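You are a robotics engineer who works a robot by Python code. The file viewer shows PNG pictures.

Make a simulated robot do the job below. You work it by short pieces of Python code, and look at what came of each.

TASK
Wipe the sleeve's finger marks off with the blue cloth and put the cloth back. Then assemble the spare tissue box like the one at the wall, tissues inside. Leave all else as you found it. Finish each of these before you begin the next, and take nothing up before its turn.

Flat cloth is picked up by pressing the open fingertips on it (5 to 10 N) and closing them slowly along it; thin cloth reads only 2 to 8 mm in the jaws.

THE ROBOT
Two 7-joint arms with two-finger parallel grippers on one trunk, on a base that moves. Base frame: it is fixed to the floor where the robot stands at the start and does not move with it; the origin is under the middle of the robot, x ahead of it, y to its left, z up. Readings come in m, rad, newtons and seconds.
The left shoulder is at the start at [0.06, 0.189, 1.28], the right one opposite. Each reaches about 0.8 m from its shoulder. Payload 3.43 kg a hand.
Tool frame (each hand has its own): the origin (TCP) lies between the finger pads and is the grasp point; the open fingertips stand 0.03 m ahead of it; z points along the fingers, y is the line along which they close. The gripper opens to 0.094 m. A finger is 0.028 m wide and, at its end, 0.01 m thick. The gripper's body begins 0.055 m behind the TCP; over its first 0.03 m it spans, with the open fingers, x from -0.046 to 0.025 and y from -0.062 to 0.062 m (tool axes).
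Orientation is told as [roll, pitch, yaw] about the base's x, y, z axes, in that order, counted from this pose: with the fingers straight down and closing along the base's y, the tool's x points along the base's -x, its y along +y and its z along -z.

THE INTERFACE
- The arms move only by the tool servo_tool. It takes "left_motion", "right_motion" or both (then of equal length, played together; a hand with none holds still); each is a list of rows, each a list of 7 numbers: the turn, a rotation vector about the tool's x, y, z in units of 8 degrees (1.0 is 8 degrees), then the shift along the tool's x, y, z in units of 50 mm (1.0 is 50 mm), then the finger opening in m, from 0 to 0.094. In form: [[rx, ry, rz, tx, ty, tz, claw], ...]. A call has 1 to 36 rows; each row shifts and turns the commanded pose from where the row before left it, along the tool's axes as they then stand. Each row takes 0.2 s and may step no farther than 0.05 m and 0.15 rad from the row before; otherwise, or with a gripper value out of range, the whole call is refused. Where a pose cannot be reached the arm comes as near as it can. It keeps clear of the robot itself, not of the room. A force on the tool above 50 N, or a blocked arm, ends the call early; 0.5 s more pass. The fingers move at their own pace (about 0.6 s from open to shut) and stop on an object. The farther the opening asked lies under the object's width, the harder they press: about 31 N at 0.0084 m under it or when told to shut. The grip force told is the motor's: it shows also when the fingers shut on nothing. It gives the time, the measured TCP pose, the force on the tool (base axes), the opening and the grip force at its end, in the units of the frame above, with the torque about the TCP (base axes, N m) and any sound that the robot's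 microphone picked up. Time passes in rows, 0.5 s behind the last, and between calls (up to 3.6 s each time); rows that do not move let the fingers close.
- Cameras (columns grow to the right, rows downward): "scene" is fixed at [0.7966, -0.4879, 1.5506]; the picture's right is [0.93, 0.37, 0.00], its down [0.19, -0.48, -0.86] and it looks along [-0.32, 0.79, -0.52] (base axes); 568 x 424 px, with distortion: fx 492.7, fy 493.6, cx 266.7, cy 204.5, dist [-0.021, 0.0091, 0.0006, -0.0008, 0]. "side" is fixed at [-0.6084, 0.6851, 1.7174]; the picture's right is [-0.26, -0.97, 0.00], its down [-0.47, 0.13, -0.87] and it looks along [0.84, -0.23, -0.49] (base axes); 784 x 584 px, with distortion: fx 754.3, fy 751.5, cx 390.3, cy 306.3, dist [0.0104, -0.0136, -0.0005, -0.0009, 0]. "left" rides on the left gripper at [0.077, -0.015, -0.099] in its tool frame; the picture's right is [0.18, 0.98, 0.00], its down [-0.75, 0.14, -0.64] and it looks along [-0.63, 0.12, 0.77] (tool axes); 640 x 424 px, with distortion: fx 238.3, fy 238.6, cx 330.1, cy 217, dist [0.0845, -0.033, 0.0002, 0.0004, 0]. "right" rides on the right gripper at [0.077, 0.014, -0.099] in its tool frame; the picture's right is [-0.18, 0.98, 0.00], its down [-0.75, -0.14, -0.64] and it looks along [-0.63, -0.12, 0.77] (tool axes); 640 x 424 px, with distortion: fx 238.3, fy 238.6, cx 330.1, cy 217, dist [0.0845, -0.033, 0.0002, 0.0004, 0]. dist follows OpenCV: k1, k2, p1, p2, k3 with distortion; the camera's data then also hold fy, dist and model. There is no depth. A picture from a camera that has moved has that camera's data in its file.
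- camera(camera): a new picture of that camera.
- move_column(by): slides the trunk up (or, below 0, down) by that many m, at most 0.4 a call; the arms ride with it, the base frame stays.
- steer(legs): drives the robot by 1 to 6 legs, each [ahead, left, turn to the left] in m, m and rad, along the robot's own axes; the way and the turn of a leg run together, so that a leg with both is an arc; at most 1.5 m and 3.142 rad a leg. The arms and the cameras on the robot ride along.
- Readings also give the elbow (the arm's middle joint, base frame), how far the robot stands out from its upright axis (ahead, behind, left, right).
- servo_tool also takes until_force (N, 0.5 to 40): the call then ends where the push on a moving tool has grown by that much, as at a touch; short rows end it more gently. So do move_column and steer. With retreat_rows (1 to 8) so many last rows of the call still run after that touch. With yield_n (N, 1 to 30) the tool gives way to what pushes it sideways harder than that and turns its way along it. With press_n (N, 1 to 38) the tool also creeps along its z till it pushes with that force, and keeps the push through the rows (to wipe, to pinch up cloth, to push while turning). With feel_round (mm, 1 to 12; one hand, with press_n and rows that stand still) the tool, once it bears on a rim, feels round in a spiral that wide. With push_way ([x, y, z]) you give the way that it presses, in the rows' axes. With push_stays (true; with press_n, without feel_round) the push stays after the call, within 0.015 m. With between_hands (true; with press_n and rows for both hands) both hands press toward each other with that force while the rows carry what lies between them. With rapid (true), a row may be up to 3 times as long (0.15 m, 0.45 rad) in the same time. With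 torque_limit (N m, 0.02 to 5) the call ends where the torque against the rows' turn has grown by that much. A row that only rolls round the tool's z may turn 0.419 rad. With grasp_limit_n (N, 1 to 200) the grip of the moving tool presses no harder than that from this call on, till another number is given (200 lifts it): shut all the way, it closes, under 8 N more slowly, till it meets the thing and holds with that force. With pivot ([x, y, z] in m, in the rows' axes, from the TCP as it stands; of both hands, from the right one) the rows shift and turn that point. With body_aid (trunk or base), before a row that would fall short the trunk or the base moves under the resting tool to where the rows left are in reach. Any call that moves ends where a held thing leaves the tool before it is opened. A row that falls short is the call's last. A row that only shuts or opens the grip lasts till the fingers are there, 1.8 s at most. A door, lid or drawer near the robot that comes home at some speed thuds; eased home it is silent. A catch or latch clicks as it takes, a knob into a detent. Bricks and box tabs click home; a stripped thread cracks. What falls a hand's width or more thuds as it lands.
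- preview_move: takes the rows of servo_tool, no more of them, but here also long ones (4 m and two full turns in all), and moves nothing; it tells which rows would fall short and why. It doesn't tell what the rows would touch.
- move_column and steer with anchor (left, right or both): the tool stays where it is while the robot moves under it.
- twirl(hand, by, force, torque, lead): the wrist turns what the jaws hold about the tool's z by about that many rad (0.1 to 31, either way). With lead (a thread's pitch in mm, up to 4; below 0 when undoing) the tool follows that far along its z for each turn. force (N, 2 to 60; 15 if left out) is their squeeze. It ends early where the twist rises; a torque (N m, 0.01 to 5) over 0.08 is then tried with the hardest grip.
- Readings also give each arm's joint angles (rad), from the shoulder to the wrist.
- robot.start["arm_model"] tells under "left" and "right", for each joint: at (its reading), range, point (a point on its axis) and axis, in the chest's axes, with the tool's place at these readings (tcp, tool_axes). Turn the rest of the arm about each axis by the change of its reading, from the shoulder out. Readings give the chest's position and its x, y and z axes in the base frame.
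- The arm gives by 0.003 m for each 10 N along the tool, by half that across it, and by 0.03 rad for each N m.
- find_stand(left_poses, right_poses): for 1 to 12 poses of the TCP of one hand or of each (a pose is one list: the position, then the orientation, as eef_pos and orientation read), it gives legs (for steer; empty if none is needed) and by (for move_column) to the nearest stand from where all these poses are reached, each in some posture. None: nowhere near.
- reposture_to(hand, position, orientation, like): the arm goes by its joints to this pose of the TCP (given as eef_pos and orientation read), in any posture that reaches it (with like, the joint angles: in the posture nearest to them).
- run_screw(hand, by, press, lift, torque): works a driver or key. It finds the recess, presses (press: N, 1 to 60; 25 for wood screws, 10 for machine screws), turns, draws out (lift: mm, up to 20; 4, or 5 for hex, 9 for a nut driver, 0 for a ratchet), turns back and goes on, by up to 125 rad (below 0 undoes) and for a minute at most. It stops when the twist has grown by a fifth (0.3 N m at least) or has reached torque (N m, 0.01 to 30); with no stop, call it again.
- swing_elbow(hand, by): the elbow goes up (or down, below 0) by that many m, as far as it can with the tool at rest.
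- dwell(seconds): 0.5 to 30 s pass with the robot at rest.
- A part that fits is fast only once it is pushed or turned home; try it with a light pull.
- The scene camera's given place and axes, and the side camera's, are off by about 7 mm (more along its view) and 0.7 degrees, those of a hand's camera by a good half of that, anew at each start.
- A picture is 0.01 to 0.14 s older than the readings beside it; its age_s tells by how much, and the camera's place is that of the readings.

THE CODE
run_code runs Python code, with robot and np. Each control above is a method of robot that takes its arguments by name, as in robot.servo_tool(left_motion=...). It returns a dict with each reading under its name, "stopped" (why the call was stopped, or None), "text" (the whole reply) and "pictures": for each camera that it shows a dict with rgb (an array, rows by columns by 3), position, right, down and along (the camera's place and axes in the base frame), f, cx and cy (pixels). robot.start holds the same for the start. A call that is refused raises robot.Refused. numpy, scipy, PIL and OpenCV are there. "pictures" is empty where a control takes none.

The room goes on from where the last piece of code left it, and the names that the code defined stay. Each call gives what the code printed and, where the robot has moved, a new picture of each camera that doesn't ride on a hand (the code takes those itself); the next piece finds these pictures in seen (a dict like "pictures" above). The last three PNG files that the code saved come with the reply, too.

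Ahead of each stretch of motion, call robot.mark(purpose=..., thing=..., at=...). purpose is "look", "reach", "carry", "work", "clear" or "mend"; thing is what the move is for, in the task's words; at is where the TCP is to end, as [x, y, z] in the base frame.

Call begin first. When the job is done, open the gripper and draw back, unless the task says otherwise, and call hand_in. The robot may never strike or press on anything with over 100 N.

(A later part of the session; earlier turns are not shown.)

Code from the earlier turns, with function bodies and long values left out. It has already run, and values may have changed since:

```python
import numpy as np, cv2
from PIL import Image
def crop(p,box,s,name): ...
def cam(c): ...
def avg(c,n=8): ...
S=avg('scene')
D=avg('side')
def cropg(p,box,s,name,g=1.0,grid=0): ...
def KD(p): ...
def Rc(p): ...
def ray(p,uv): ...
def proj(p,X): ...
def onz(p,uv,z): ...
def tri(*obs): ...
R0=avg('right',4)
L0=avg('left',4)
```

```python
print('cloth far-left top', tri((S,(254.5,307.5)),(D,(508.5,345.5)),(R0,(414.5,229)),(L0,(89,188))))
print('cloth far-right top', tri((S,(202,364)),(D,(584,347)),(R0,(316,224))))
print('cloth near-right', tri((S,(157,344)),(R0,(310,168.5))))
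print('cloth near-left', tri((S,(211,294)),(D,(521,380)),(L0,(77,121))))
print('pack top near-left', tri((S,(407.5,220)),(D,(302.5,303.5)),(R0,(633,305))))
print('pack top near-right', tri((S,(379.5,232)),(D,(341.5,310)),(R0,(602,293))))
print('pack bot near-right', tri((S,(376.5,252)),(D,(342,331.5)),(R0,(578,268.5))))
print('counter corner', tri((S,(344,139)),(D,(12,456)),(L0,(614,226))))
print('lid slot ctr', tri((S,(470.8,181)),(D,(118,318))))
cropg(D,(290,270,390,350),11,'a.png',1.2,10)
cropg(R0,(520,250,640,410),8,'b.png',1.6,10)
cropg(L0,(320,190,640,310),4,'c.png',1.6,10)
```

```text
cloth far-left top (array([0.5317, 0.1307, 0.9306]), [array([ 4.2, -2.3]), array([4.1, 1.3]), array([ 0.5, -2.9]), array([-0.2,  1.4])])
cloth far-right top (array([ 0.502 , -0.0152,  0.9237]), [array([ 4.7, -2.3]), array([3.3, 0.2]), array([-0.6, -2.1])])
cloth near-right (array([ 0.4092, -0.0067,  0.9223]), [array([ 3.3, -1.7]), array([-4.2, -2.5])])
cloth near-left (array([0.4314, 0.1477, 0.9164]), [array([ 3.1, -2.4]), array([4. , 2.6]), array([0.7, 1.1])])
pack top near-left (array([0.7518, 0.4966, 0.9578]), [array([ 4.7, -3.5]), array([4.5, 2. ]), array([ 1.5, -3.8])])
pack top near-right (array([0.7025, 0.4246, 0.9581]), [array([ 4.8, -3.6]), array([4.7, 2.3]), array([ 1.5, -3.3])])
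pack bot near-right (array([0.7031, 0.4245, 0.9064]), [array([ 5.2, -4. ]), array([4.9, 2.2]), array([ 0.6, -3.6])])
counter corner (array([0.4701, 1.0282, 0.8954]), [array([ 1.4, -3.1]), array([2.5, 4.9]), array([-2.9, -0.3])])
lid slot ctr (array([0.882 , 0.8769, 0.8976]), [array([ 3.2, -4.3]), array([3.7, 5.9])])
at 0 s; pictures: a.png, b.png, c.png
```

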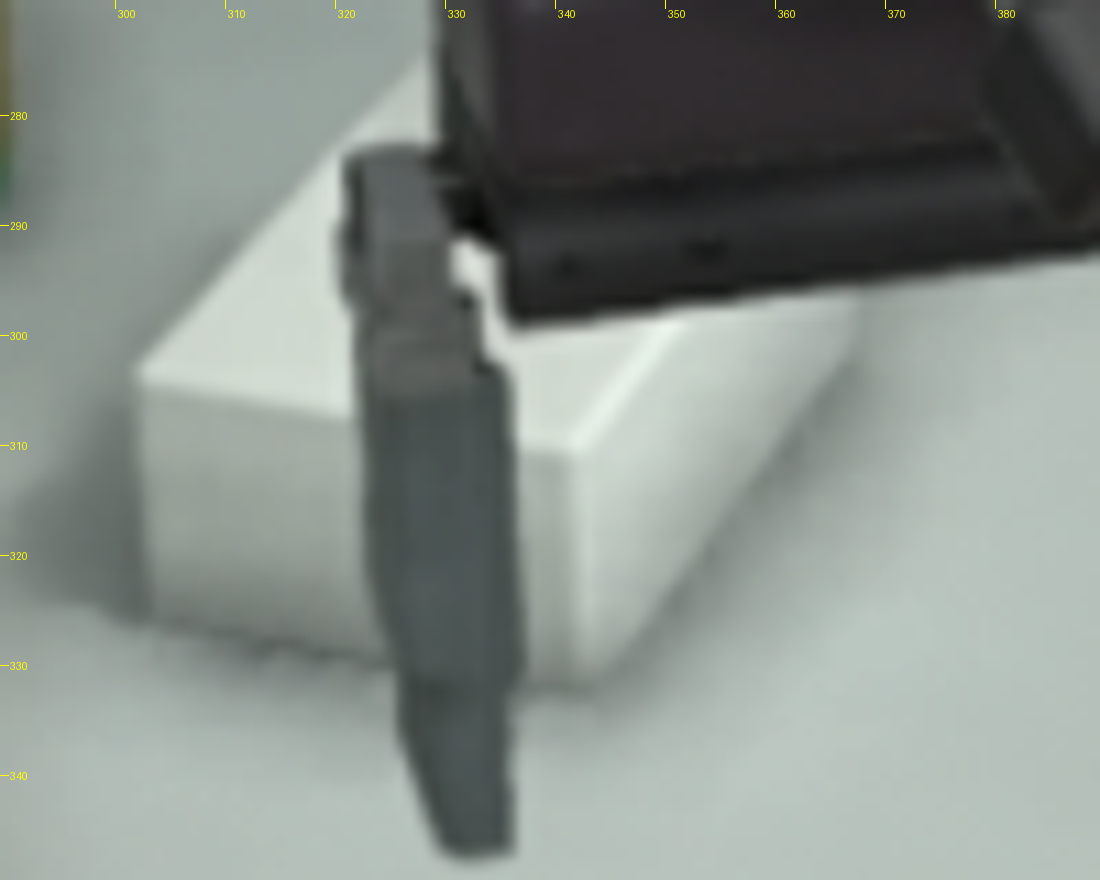

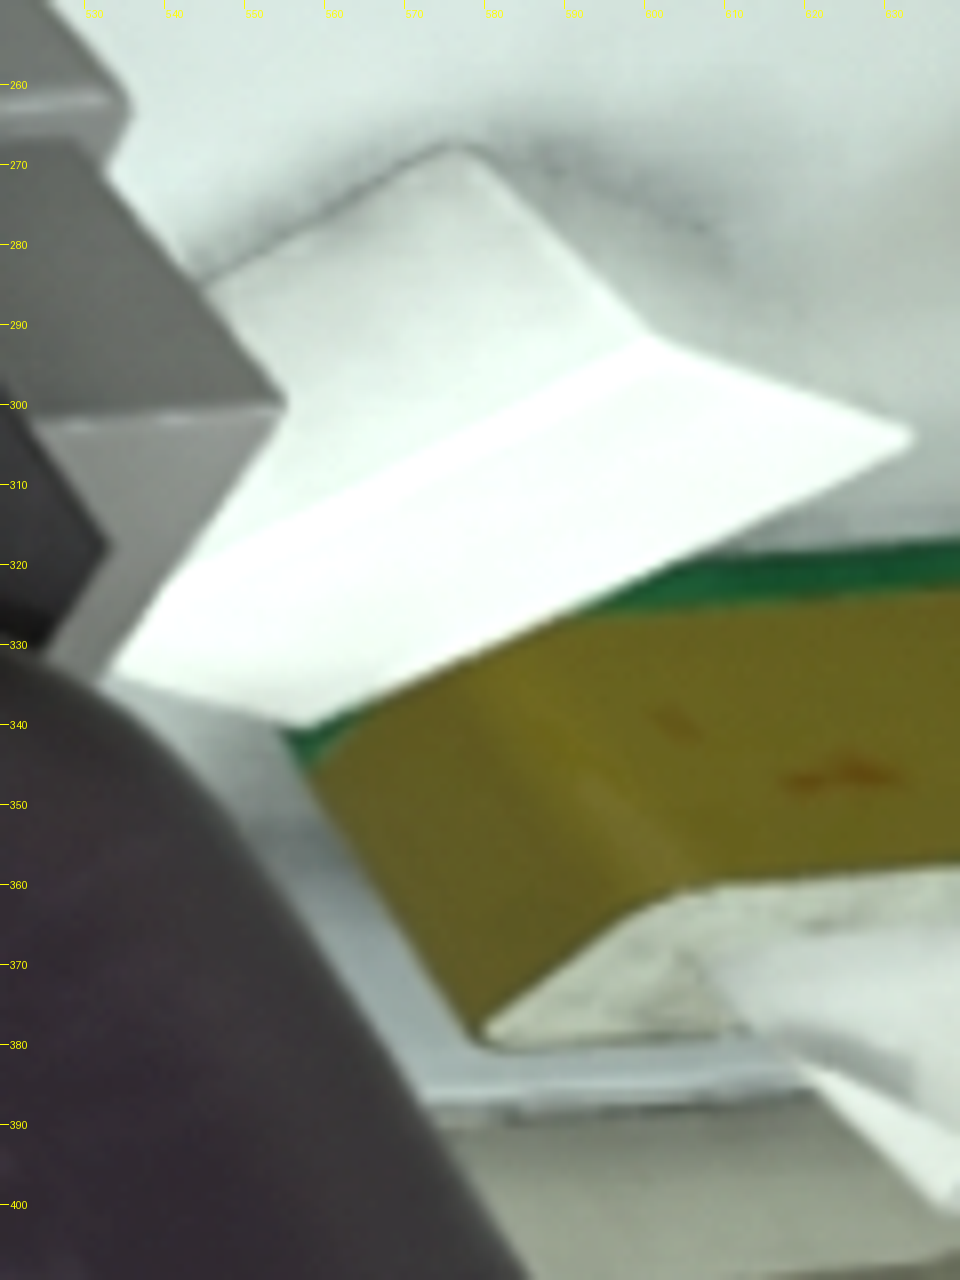

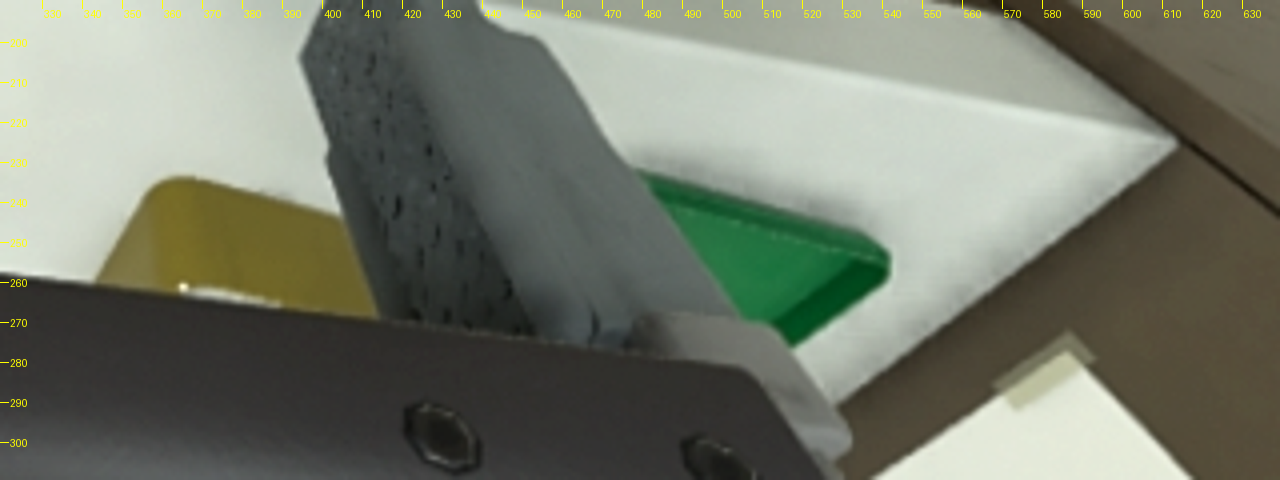

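```python
from PIL import ImageDraw
from scipy.spatial.transform import Rotation as Rot
R_DOWN=np.diag([-1.,1,-1])
def Rtool(rpy): return Rot.from_euler('xyz',rpy).as_matrix()@R_DOWN
def rpy_of(R): return Rot.from_matrix(R@R_DOWN.T).as_euler('xyz')
def pose(r,h): return np.array(r[h+'_eef_pos'],float),Rtool(r[h+'_orientation'])
def over(p,box,s,name,g=1.0,lines=(),pts=(),grid=10):
    cropg(p,box,s,name,g,grid); im=Image.open(name); d=ImageDraw.Draw(im)
    f=lambda X:[((u-box[0]+0.5)*s,(v-box[1]+0.5)*s) for u,v in proj(p,X)]
    for L in lines: d.line(f(L),fill='red')
    for X in pts:
        (u,v),=f(X); d.ellipse([u-3,v-3,u+3,v+3],outline='red')
    im.save(name)
def fingers(r,h):
    t,R=pose(r,h); w=r[h+'_width']/2; out=[]
    for s in (-1,1):
        q=np.array([[-.014,s*w,.03],[.014,s*w,.03],[.014,s*(w+.01),.03],[-.014,s*(w+.01),.03],[-.014,s*w,.03]])
        out.append(q@R.T+t)
    q=np.array([[-.046,-.062,-.055],[.025,-.062,-.055],[.025,.062,-.055],[-.046,.062,-.055],[-.046,-.062,-.055]])
    out.append(q@R.T+t)
    return out
st=robot.start
over(S,(70,160,180,280),9,'a.png',2.0,fingers(st,'right'))
over(S,(185,40,275,150),10,'b.png',2.0,fingers(st,'left'))
over(D,(310,235,420,355),9,'c.png',1.8,fingers(st,'left'))
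```

```text
at 0 s; pictures: a.png, b.png, c.png
```

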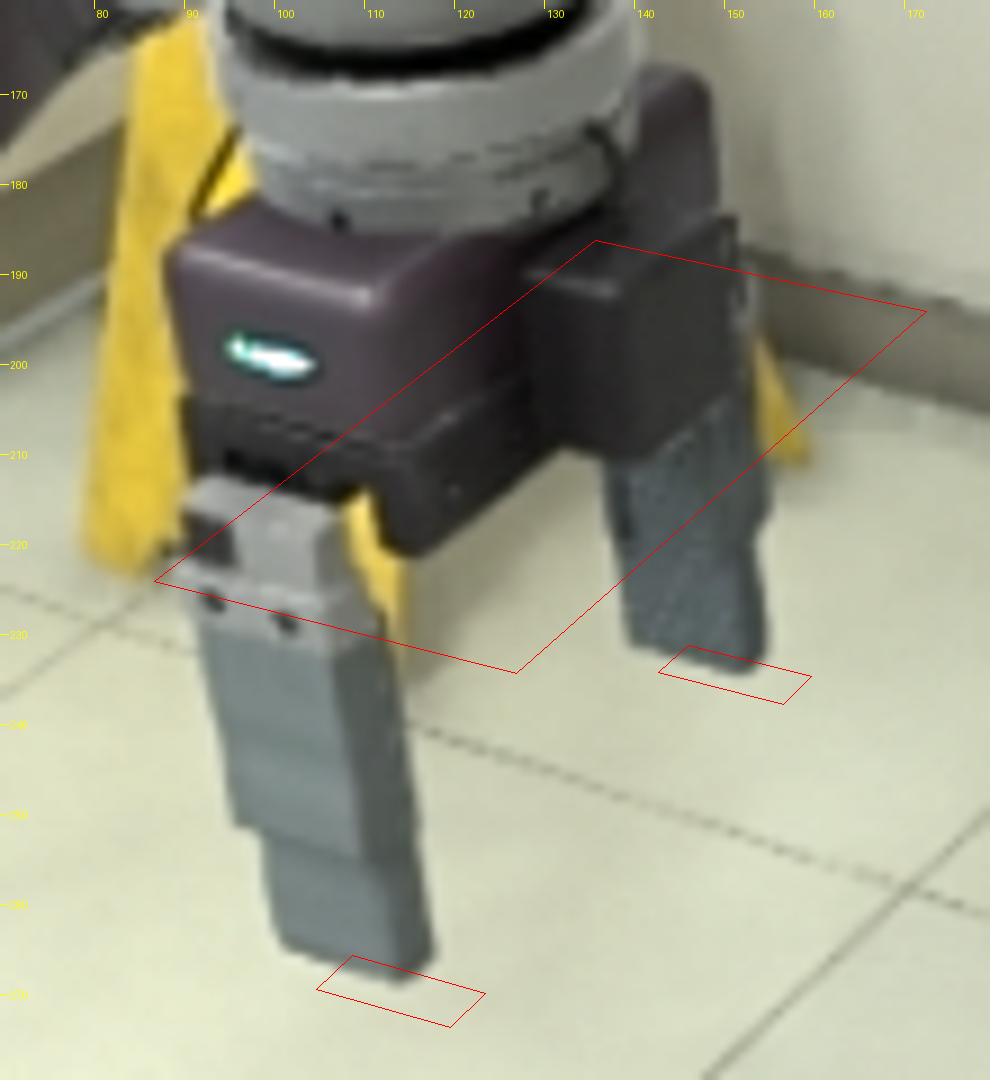

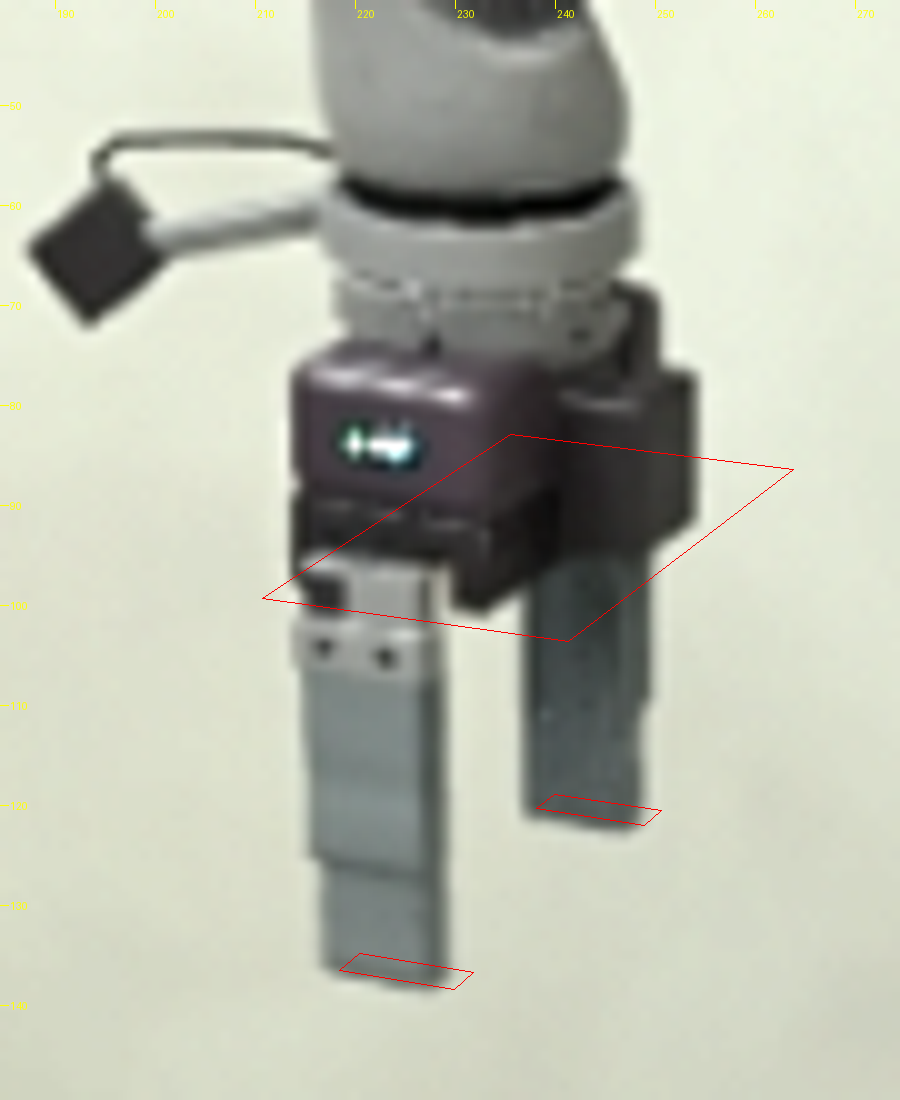

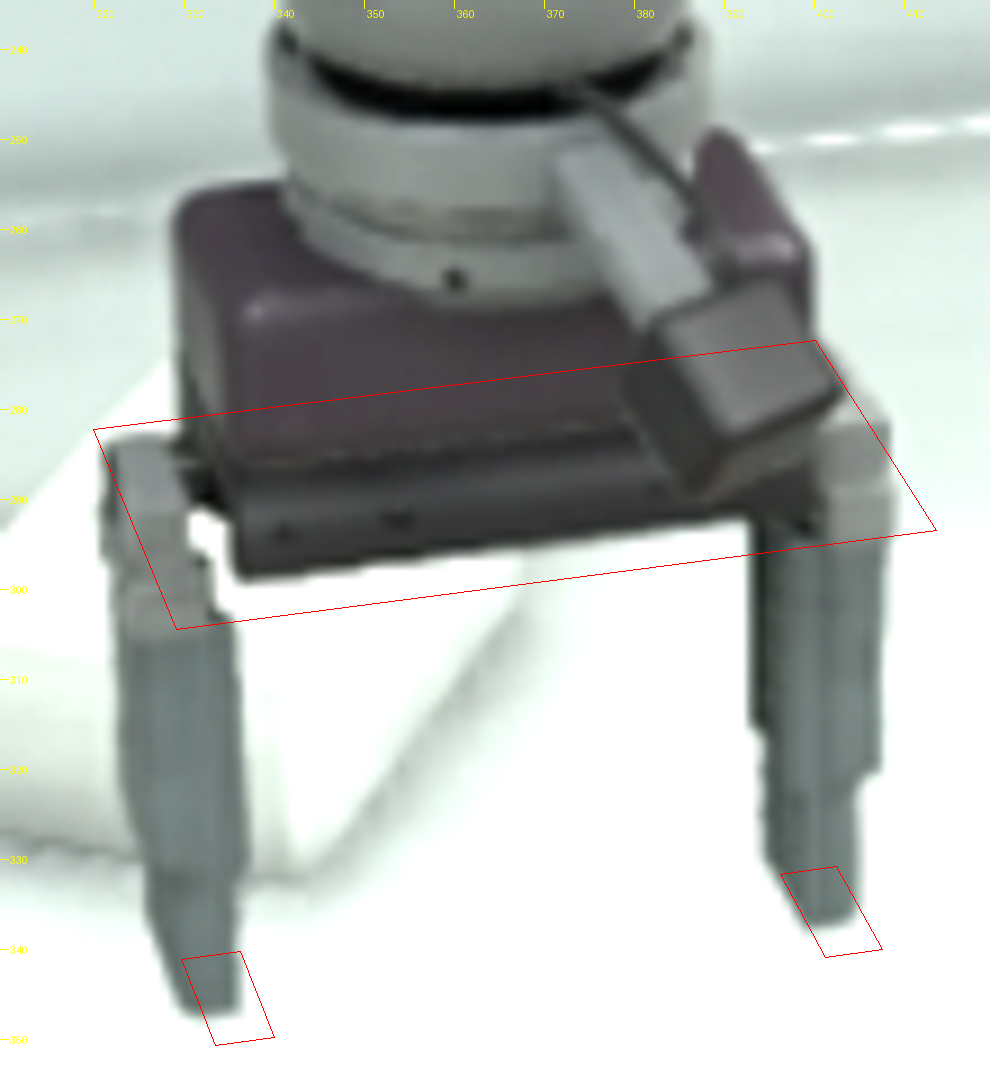

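```python
from scipy.optimize import least_squares
S['name']='scene';D['name']='side';R0['name']='right';L0['name']='left'
CN=['scene','side','left','right']
CORR={c:np.zeros(6) for c in CN}
def cor(p,C=None):
    c=(C or CORR)[p['name']]; R=Rc(p); q=dict(p)
    q['position']=np.array(p['position'])+R.T@c[3:]
    R2=Rot.from_rotvec(c[:3]).as_matrix()@R
    q['right'],q['down'],q['along']=R2; return q
def tp(r,h,v):
    t,R=pose(r,h); return t+R@np.array(v)
known=[(S,(107.6,266.9),tp(st,'right',(0,-.057,.03))),(S,(146,232.8),tp(st,'right',(0,.047,.03))),
 (S,(222.4,137.4),tp(st,'left',(0,-.057,.03))),(S,(242.2,122),tp(st,'left',(0,.047,.03))),
 (D,(333,347.3),tp(st,'left',(.013,.052,.03))),(D,(401.8,337.3),tp(st,'left',(.013,-.052,.03)))]
tracks={'cfl':[(S,(254.5,307.5)),(D,(508.5,345.5)),(R0,(414.5,229)),(L0,(89,188))],
'cfr':[(S,(202,364)),(D,(584,347)),(R0,(316,224))],
'ptnl':[(S,(407.5,220)),(D,(302,303.5)),(R0,(633.5,304))],
'ptnr':[(S,(379.5,232)),(D,(341.5,310)),(R0,(601.5,292.5))],
'pbnr':[(S,(376.5,252)),(D,(342,331.5)),(R0,(577,267.5))],
'ptfl':[(S,(461,253.5)),(R0,(558,341))],
'ptfr':[(S,(432.5,267.5)),(R0,(533.5,333))],
'cc':[(S,(344,139)),(D,(12,456)),(L0,(614,225.5))],
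'slot':[(S,(470.8,181)),(D,(118,318))],
'dot':[(D,(276.3,274.4)),(R0,(604,340))],
'smear':[(D,(259.5,269.8)),(R0,(626,346))]}
def BA():
    names=list(tracks); X0=np.array([tri(*tracks[n])[0] for n in names])
    def f(x):
        C={c:x[6*i:6*i+6] for i,c in enumerate(CN)}; X=x[24:].reshape(-1,3); r=[]
        for c in CN:
            k=1 if c in('scene','side') else .55
            r+=list(C[c][:3]/(0.008*k))+list(C[c][3:]/(np.array([.005,.005,.009])*k))
        for p,uv,Y in known: r+=list((proj(cor(p,C),Y)[0]-uv)/0.8)
        for n,Y in zip(names,X):
            for p,uv in tracks[n]: r+=list((proj(cor(p,C),Y)[0]-uv)/0.7)
        return np.array(r)
    s=least_squares(f,np.r_[np.zeros(24),X0.ravel()],loss='soft_l1',x_scale=0.01)
    for i,c in enumerate(CN): CORR[c]=s.x[6*i:6*i+6]
    print(CORR,s.cost)
    for n in names: print(n,tri(*[(cor(p),uv) for p,uv in tracks[n]]))
BA()
Sc,Dc=cor(S),cor(D)
```

```text
{'scene': array([-0.0001, -0.0049,  0.0275,  0.0034, -0.0011, -0.0114]), 'side': array([ 0.003 , -0.003 , -0.0004,  0.0011,  0.0011,  0.0062]), 'left': array([ 0.002 ,  0.0003, -0.0017,  0.    ,  0.0019,  0.008 ]), 'right': array([-0.008 , -0.0011,  0.0013, -0.0008, -0.0021, -0.0022])} 15.573827370353241
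cfl (array([0.5369, 0.1318, 0.9241]), [array([ 0. , -0.2]), array([-0.1,  0.1]), array([-0.3,  0. ]), array([0.1, 0. ])])
cfr (array([ 0.5078, -0.0166,  0.9144]), [array([-0.3,  0.1]), array([-0.2, -0.1]), array([ 0., -0.])])
ptnl (array([0.7541, 0.5005, 0.9562]), [array([-0.2,  0.7]), array([-0.1, -0.4]), array([0.9, 0.2])])
ptnr (array([0.7053, 0.4273, 0.9558]), [array([0.1, 0.3]), array([ 0.2, -0. ]), array([0.8, 0.2])])
pbnr (array([0.7064, 0.4275, 0.9031]), [array([ 0.2, -0.1]), array([0.3, 0.4]), array([0.2, 0.2])])
ptfl (array([0.8764, 0.4192, 0.9576]), [array([ 0.1, -0.3]), array([-0.4, -0.2])])
ptfr (array([0.8273, 0.355 , 0.9563]), [array([ 0.6, -2.3]), array([-2.8, -1.9])])
cc (array([0.4735, 1.0243, 0.8977]), [array([-0. , -0.1]), array([-0. ,  0.2]), array([-0.3,  0.1])])
slot (array([0.8849, 0.8754, 0.9048]), [array([-0.2,  0.2]), array([-0.2, -0.3])])
dot (array([0.9169, 0.5318, 0.947 ]), [array([-0.,  0.]), array([-0.,  0.])])
smear (array([0.9219, 0.5674, 0.961 ]), [array([-0. , -0.1]), array([-0.1, -0.1])])
at 0 s; pictures: none, as the robot has not moved
```

```python
ZC=0.900
for n,uv in [('edge',(12,456)),('edge',(250,422)),('edge',(520,388.5))]: print(n,onz(Dc,uv,ZC))
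for uv in [(60,281),(190,271.5),(410,249.5)]: print('splash foot',onz(Dc,uv,ZC))
for uv in [(547,178.5),(450,160.5),(344,139)]: print('cab',onz(Sc,uv,ZC))
def rrect(cx,cy,yaw,L,W,r,z,n=8):
    pts=[]
    for k,(sx,sy) in enumerate([(1,1),(-1,1),(-1,-1),(1,-1)]):
        for a in np.linspace(0,np.pi/2,n)+k*np.pi/2: pts.append([sx*(L/2-r)+r*np.cos(a),sy*(W/2-r)+r*np.sin(a)])
    pts.append(pts[0]); P=np.array(pts); c,s=np.cos(yaw),np.sin(yaw)
    return np.c_[cx+c*P[:,0]-s*P[:,1],cy+s*P[:,0]+c*P[:,1],np.full(len(P),z)]
def d2poly(uv,Q):
    A=Q[:-1];B=Q[1:];d=B-A;t=np.clip(((uv-A)*d).sum(1)/np.maximum((d*d).sum(1),1e-12),0,1)
    e=uv-(A+t[:,None]*d); n=np.linalg.norm(e,axis=1); i=n.argmin(); return n[i]*np.sign(d[i,0]*e[i,1]-d[i,1]*e[i,0])
def fit(fun,x0,obs):
    def f(x):
        O=fun(x); r=[]
        for p,k,uvs in obs:
            Q=proj(cor(p),O[k]); r+=[d2poly(np.array(u,float),Q) for u in uvs]
        return r
    s=least_squares(f,x0,x_scale=0.01,loss='soft_l1'); print(s.x,'rms',np.sqrt(np.mean(s.fun**2))); return s.x
def px(box,s,pts): return [(box[0]+u/s-.5,box[1]+v/s-.5) for u,v in pts]
slv=lambda x:[rrect(*x[:6],x[6]),rrect(*x[:6],x[7])]
b1=(330,140);b2=(200,290)
xs=fit(slv,[.66,.64,-.1,.18,.1,.018,.975,.9],[
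 (S,0,px(b1,12,[(185,570),(288,605),(590,690),(780,748),(900,763),(1000,668),(1073,570),(1000,520),(700,430),(400,350),(300,350),(190,445),(115,515)])),
 (S,1,px(b1,12,[(100,825),(150,872),(450,955),(700,1035),(985,910)])),
 (D,0,px(b2,11,[(450,165),(700,152),(850,150),(908,190),(925,450),(820,660),(460,692),(310,698),(185,660),(215,400),(260,205)])),
 (D,1,px(b2,11,[(260,1020),(350,1035),(600,1022),(800,1012),(905,975)]))])
b1=(440,160);b2=(200,215)
xm=fit(slv,[.97,.58,1.5,.18,.1,.018,.99,.912],[
 (S,0,px(b1,9,[(480,288),(620,302),(920,372),(953,420),(961,600),(945,700),(700,668),(500,625),(428,570),(450,400)])),
 (S,1,px(b1,9,[(400,852),(600,905),(780,950)])),
 (D,0,px(b2,11,[(88,420),(100,335),(250,290),(800,245),(935,260),(975,390),(960,472),(600,510),(200,545),(110,525)])),
 (D,1,px(b2,11,[(230,862),(550,826),(880,795)]))])
b2=(60,290)
xl=fit(lambda x:[rrect(*x[:6],x[6]),rrect(*x[:3],x[7],x[8],x[8]/2,x[6])],[.885,.875,1.6,.18,.1,.018,.904,.09,.025],[
 (S,0,px(b1,9,[(110,66),(280,78),(440,108),(462,220),(400,338),(200,310),(100,280),(94,170)])),
 (S,1,px(b1,9,[(232,200),(270,128),(328,200),(290,256)])),
 (D,0,px(b2,8,[(125,280),(145,188),(400,142),(700,97),(785,103),(805,200),(790,275),(500,328),(200,376),(130,365)])),
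 (D,1,px(b2,8,[(285,258),(450,207),(650,200),(480,255)]))])
b1=(330,140)
xb=fit(lambda x:[rrect(*x[:6],x[6])],[.58,.86,1.5,.18,.1,.018,.92],[
 (S,0,px(b1,12,[(250,205),(385,100),(550,130),(730,177),(760,220),(670,325),(220,352),(145,322)])),
 (D,0,px(b2,8,[(160,805),(220,695),(500,662),(880,636),(940,665),(920,780),(880,895),(550,925),(170,952),(117,925)]))])
over(Sc,(320,130,568,310),5,'a.png',1.5,slv(xs)+slv(xm)+[rrect(*xl[:7]),rrect(*xb)])
over(Dc,(50,200,420,440),4,'b.png',1.5,slv(xs)+slv(xm)+[rrect(*xl[:7]),rrect(*xb)])
```

```text
edge [0.471  1.0234 0.9   ]
edge [0.4592 0.6428 0.9   ]
edge [0.4288 0.1528 0.9   ]
splash foot [1.1069 1.0128 0.9   ]
splash foot [1.0792 0.7193 0.9   ]
splash foot [1.0617 0.176  0.9   ]
cab [1.0948 1.0036 0.9   ]
cab [0.8186 1.003  0.9   ]
cab [0.4749 1.0181 0.9   ]
[ 0.663   0.614  -0.1445  0.1794  0.1209  0.0243  0.9709  0.9019] rms 0.44282128535692367
[0.9787 0.5853 1.5232 0.1778 0.1203 0.0225 0.9872 0.9161] rms 0.5023141254089598
[0.8838 0.875  1.6317 0.1707 0.1117 0.0173 0.9047 0.0921 0.0291] rms 0.36828874497994946
[0.5914 0.8454 1.4225 0.1658 0.1081 0.014  0.9189] rms 0.39768068402147017
at 0 s; pictures: a.png, b.png
```

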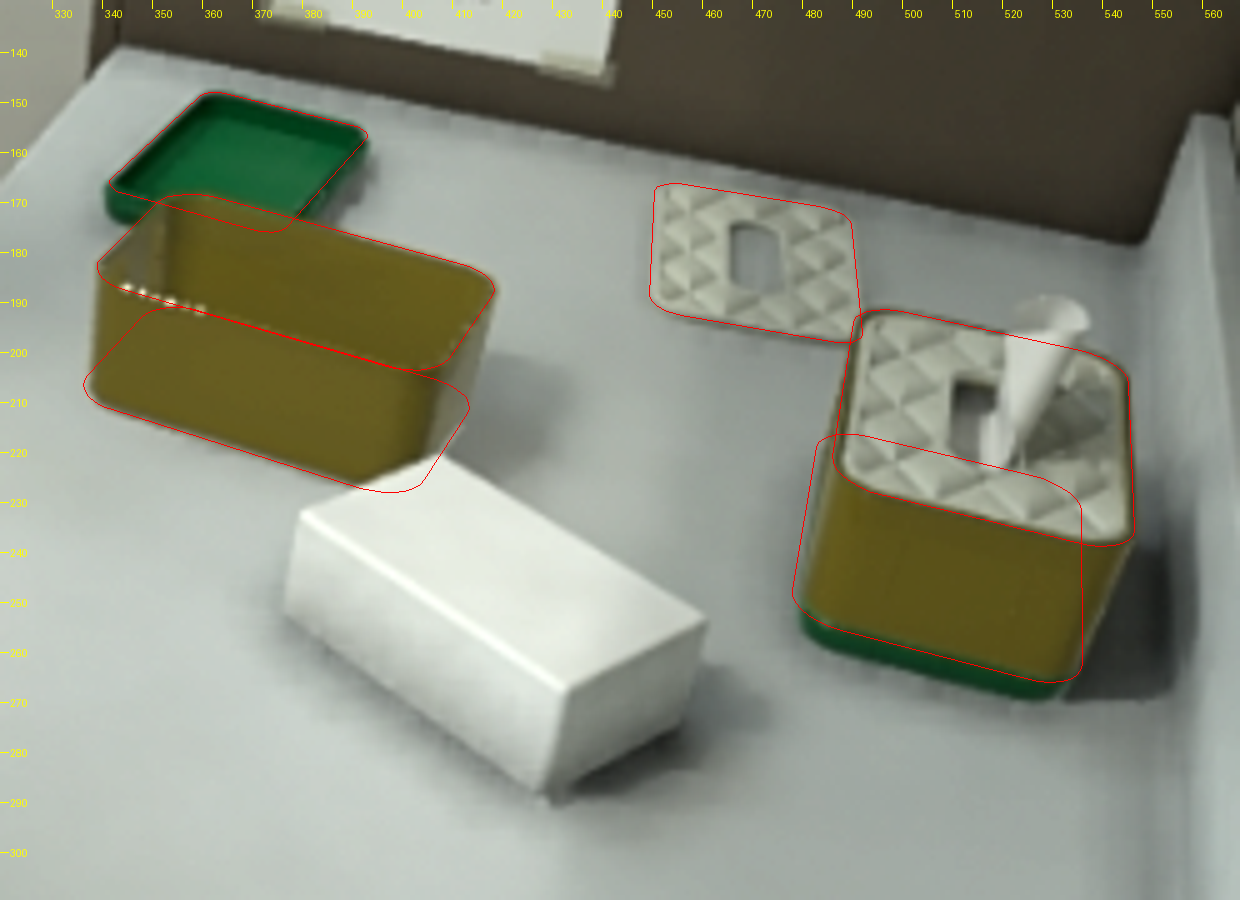

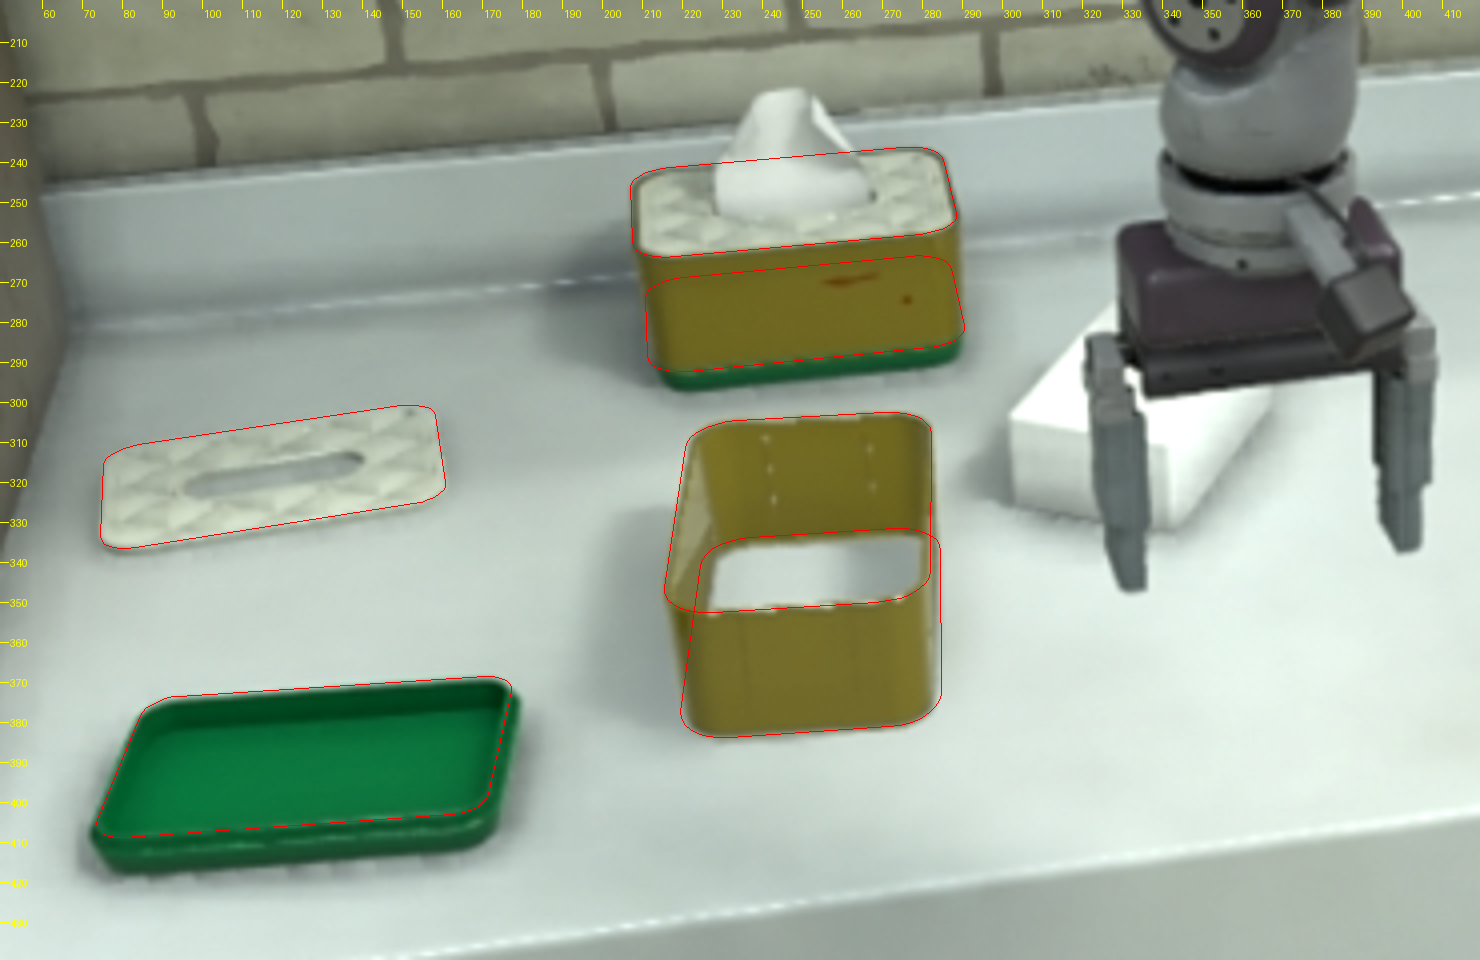

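```python
for z in (0.05,0.15,0.25,0.35): print(z,onz(cor(R0),(275,9),z),onz(cor(R0),(258,3),z),onz(cor(R0),(305,3),z))
def fs(**k):
    try:
        r=robot.find_stand(**k); print(r['text'])
    except Exception as e: print('ERR',e)
print('lid L'); fs(left_poses=[[.85,.873,.931,0,0,1.63]]); fs(left_poses=[[.85,.873,.931,0,0,-1.51]]); fs(left_poses=[[.884,.873,.931,0,0,1.63]])
print('lid R'); fs(right_poses=[[.85,.873,.931,0,0,1.63]])
print('wipe R'); fs(right_poses=[[.885,.5,.97,0,-1.0,0],[.885,.6,.97,0,-1.0,0]])
print('wipe L'); fs(left_poses=[[.885,.5,.97,0,-1.0,0],[.885,.6,.97,0,-1.0,0]])
print('all L'); fs(left_poses=[[.85,.873,.931,0,0,1.63],[.79,.423,.95,0,0,-.59],[.59,.845,.96,0,0,1.42],[.655,.555,.98,0,0,-.14],[.55,.845,1.02,0,0,1.42]])
cropg(S,(0,0,300,424),3,'a.png',2.0,20)
cropg(R0,(200,0,400,80),6,'b.png',2.0,20)
cropg(D,(0,0,420,300),3,'c.png',1.5,20)
```

```text
0.05 [ 0.2247 -0.1402  0.05  ] [ 0.1998 -0.1935  0.05  ] [ 0.2285 -0.0319  0.05  ]
0.15 [ 0.2286 -0.1237  0.15  ] [ 0.2058 -0.1723  0.15  ] [ 0.232  -0.0247  0.15  ]
0.25 [ 0.2324 -0.1071  0.25  ] [ 0.2118 -0.151   0.25  ] [ 0.2355 -0.0176  0.25  ]
0.35 [ 0.2362 -0.0905  0.35  ] [ 0.2178 -0.1298  0.35  ] [ 0.239  -0.0104  0.35  ]
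lid L
legs: [[0.225, 0.75, 0.0], [0.0, 0.0, -1.571]]
by: -0.1
legs: [[0.225, 0.75, 0.0], [0.0, 0.0, -1.571]]
by: -0.1
legs: [[0.225, 0.9, 0.0], [0.0, 0.0, -1.571]]
by: -0.1
lid R
legs: [[0.225, 0.675, 0.0], [0.0, 0.0, 1.571]]
by: 0.0
wipe R
legs: [[0.225, 0.6, 0.0]]
by: -0.1
wipe L
legs: [[0.15, 0.3, 0.0], [0.0, 0.0, -0.262]]
by: -0.2
all L
legs: [[0.15, 0.675, 0.0], [0.0, 0.0, -1.047]]
by: -0.1
at 0 s; pictures: scene, side, a.png, b.png, c.png
```

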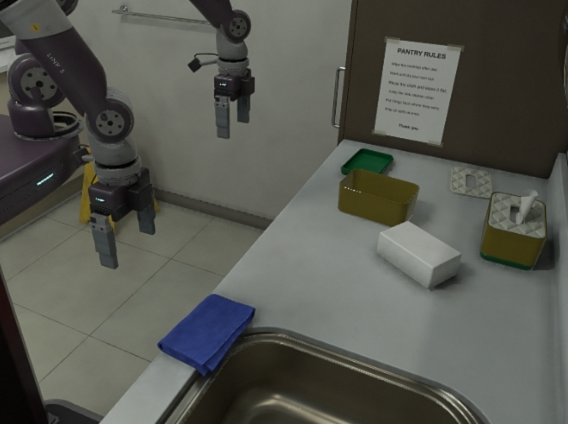

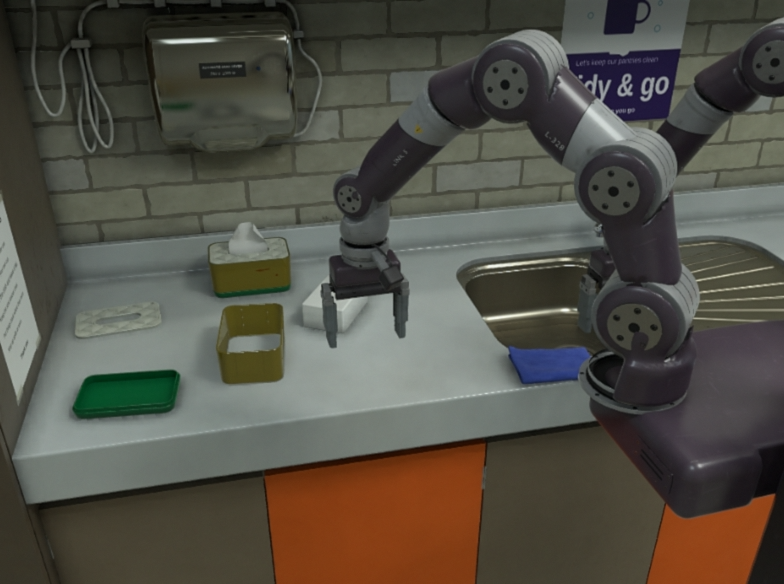

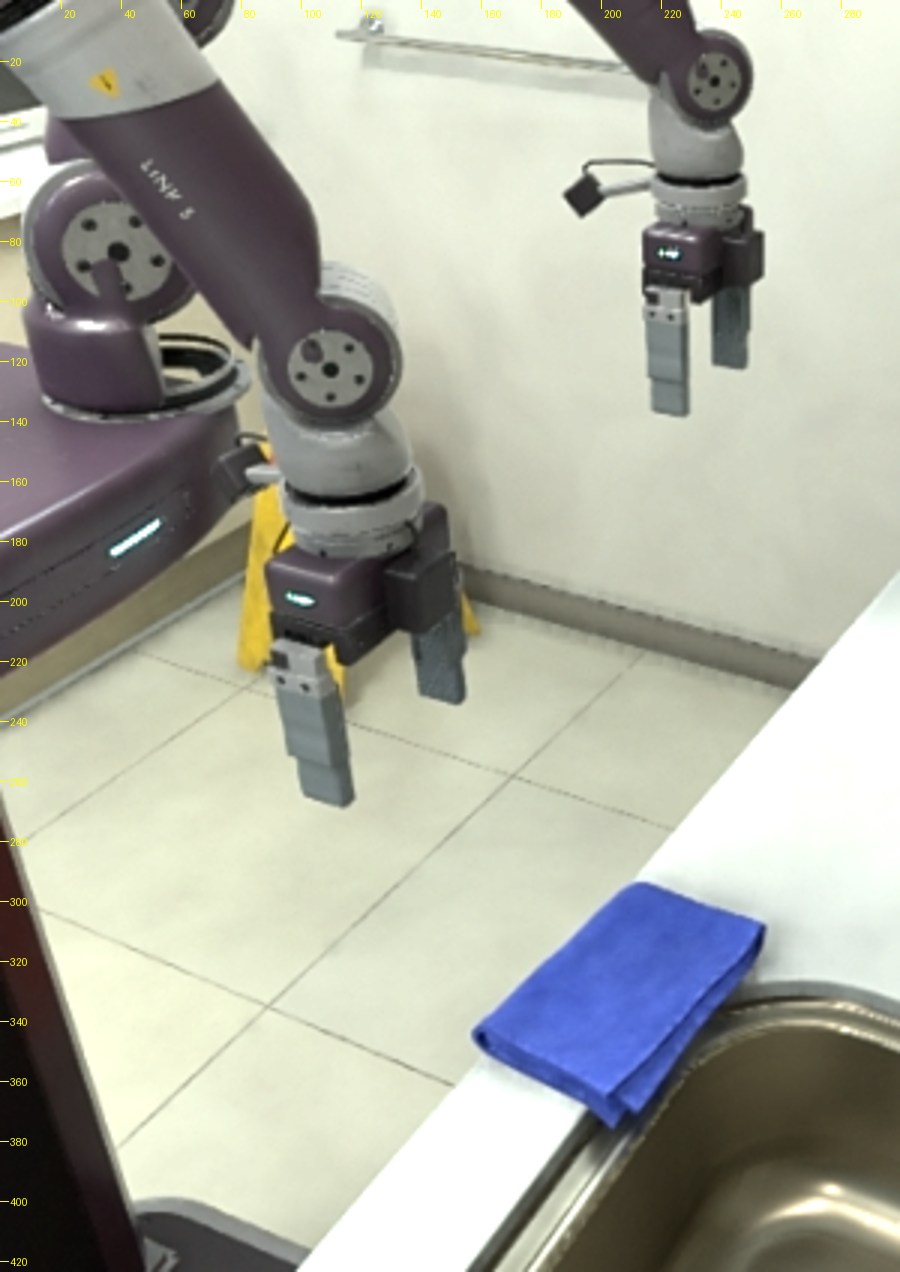

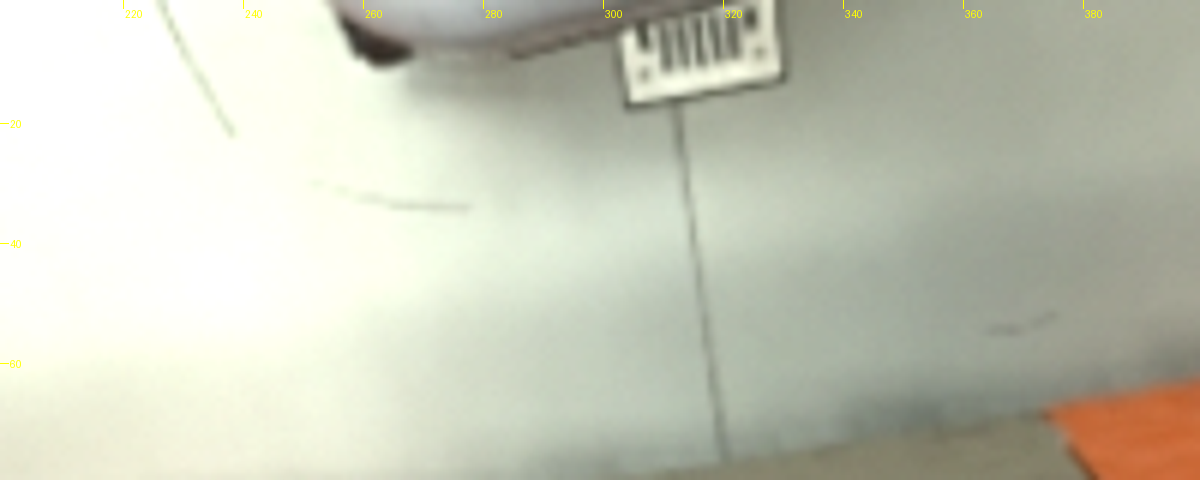

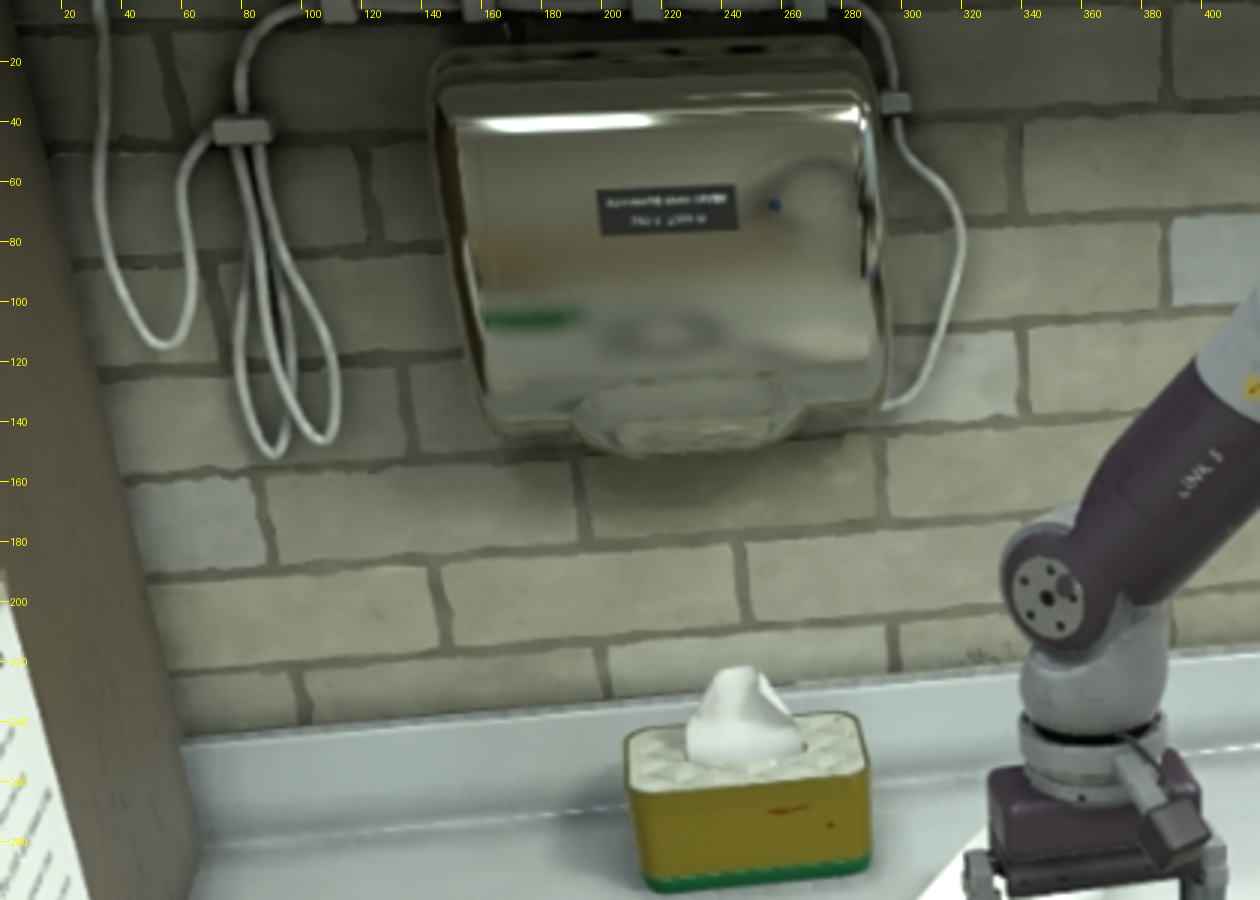

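```python
from scipy.interpolate import CubicSpline, PchipInterpolator
from scipy.spatial.transform import Slerp
def rows_from(t0,R0_,poses):
    rows=[];t,R=t0,R0_
    for t1,R1,w in poses:
        rv=Rot.from_matrix(R.T@R1).as_rotvec(); d=R.T@(np.array(t1)-t)
        rows.append([*(rv/np.radians(8)),*(d/0.05),float(np.clip(w,0,.094))]); t,R=np.array(t1),R1
    return [[float(v) for v in r] for r in rows]
def path(t0,R0_,w0,wps,v=0.035,om=0.11,n=None):
    T=[np.array(t0)]+[np.array(w[0],float) for w in wps]; Rs=[R0_]+[w[1] for w in wps]; W=[w0]+[w[2] for w in wps]
    c=[0]
    for i in range(1,len(T)):
        c.append(c[-1]+max(np.linalg.norm(T[i]-T[i-1])/v,Rot.from_matrix(Rs[i-1].T@Rs[i]).magnitude()/om,0.05))
    sp=PchipInterpolator(c,np.array(T)); sl=Slerp(c,Rot.from_matrix(np.array(Rs)))
    N=n or int(np.ceil(c[-1]))+2
    prof=np.minimum(1,np.minimum(np.arange(1,N+1),np.arange(N,0,-1))/3.0); s=np.cumsum(prof)/prof.sum()*c[-1]; s=np.minimum(s,c[-1])
    return [(sp(u),sl(u).as_matrix(),np.interp(u,c,W)) for u in s]
LAST=st; LOG=[]
def show(r,h):
    print(h,'t',r['clock'],'pos',r[h+'_eef_pos'],'rpy',r[h+'_orientation'],'F',r[h+'_ft_force'],'M',r[h+'_moment'],'w',r[h+'_width'],'g',r[h+'_grip_force'],'q',r[h+'_joint angles'],'stop',r['stopped'])
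    ex={k:v for k,v in r.items() if k not in st}
    if ex: print('   ',ex)
def play(h,poses,start=None,**k):
    global LAST
    t,R=start or pose(LAST,h)
    r=robot.servo_tool(**{h+'_motion':rows_from(t,R,poses)},**k); LAST=r; LOG.append((h,poses[-1],r)); show(r,h); return r
def go(h,wps,v=0.035,om=0.11,n=None,w0=None,start=None,pre=False,hold=0,**k):
    t,R=start or pose(LAST,h)
    P=path(t,R,wps[0][2] if w0 is None else w0,wps,v,om,n); P+=[P[-1]]*hold
    if pre: print(len(P),robot.preview_move(**{h+'_motion':rows_from(t,R,P)})['text']); return
    return play(h,P,(t,R),**k)
for n,o in {'nr':[(S,(157,344)),(R0,(310,168.5))],'nl':[(S,(211,294)),(D,(521,380)),(L0,(77,121))]}.items(): print(n,tri(*[(cor(p),u) for p,u in o]))
CL=np.array([0.471,0.066]); CY=-0.13
over(Sc,(145,280,275,390),9,'a.png',1.8,[rrect(*CL,CY,.098,.153,.002,.915),rrect(*CL,CY,.028,.1,.001,.915)])
over(cor(R0),(295,145,445,245),8,'b.png',1.8,[rrect(*CL,CY,.098,.153,.002,.915),rrect(*CL,CY,.028,.1,.001,.915)])
go('right',[([*CL,0.965],Rtool([0,0,CY]),0.075)],pre=True)
```

```text
nr (array([ 0.4141, -0.0047,  0.909 ]), [array([ 0.4, -0.2]), array([-0.5, -0.3])])
nl (array([0.4385, 0.1466, 0.9097]), [array([ 0.3, -0.4]), array([0.4, 0.7]), array([-0.2,  0.7])])
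8 every row is in reach
at 0 s; pictures: scene, side, a.png, b.png
```

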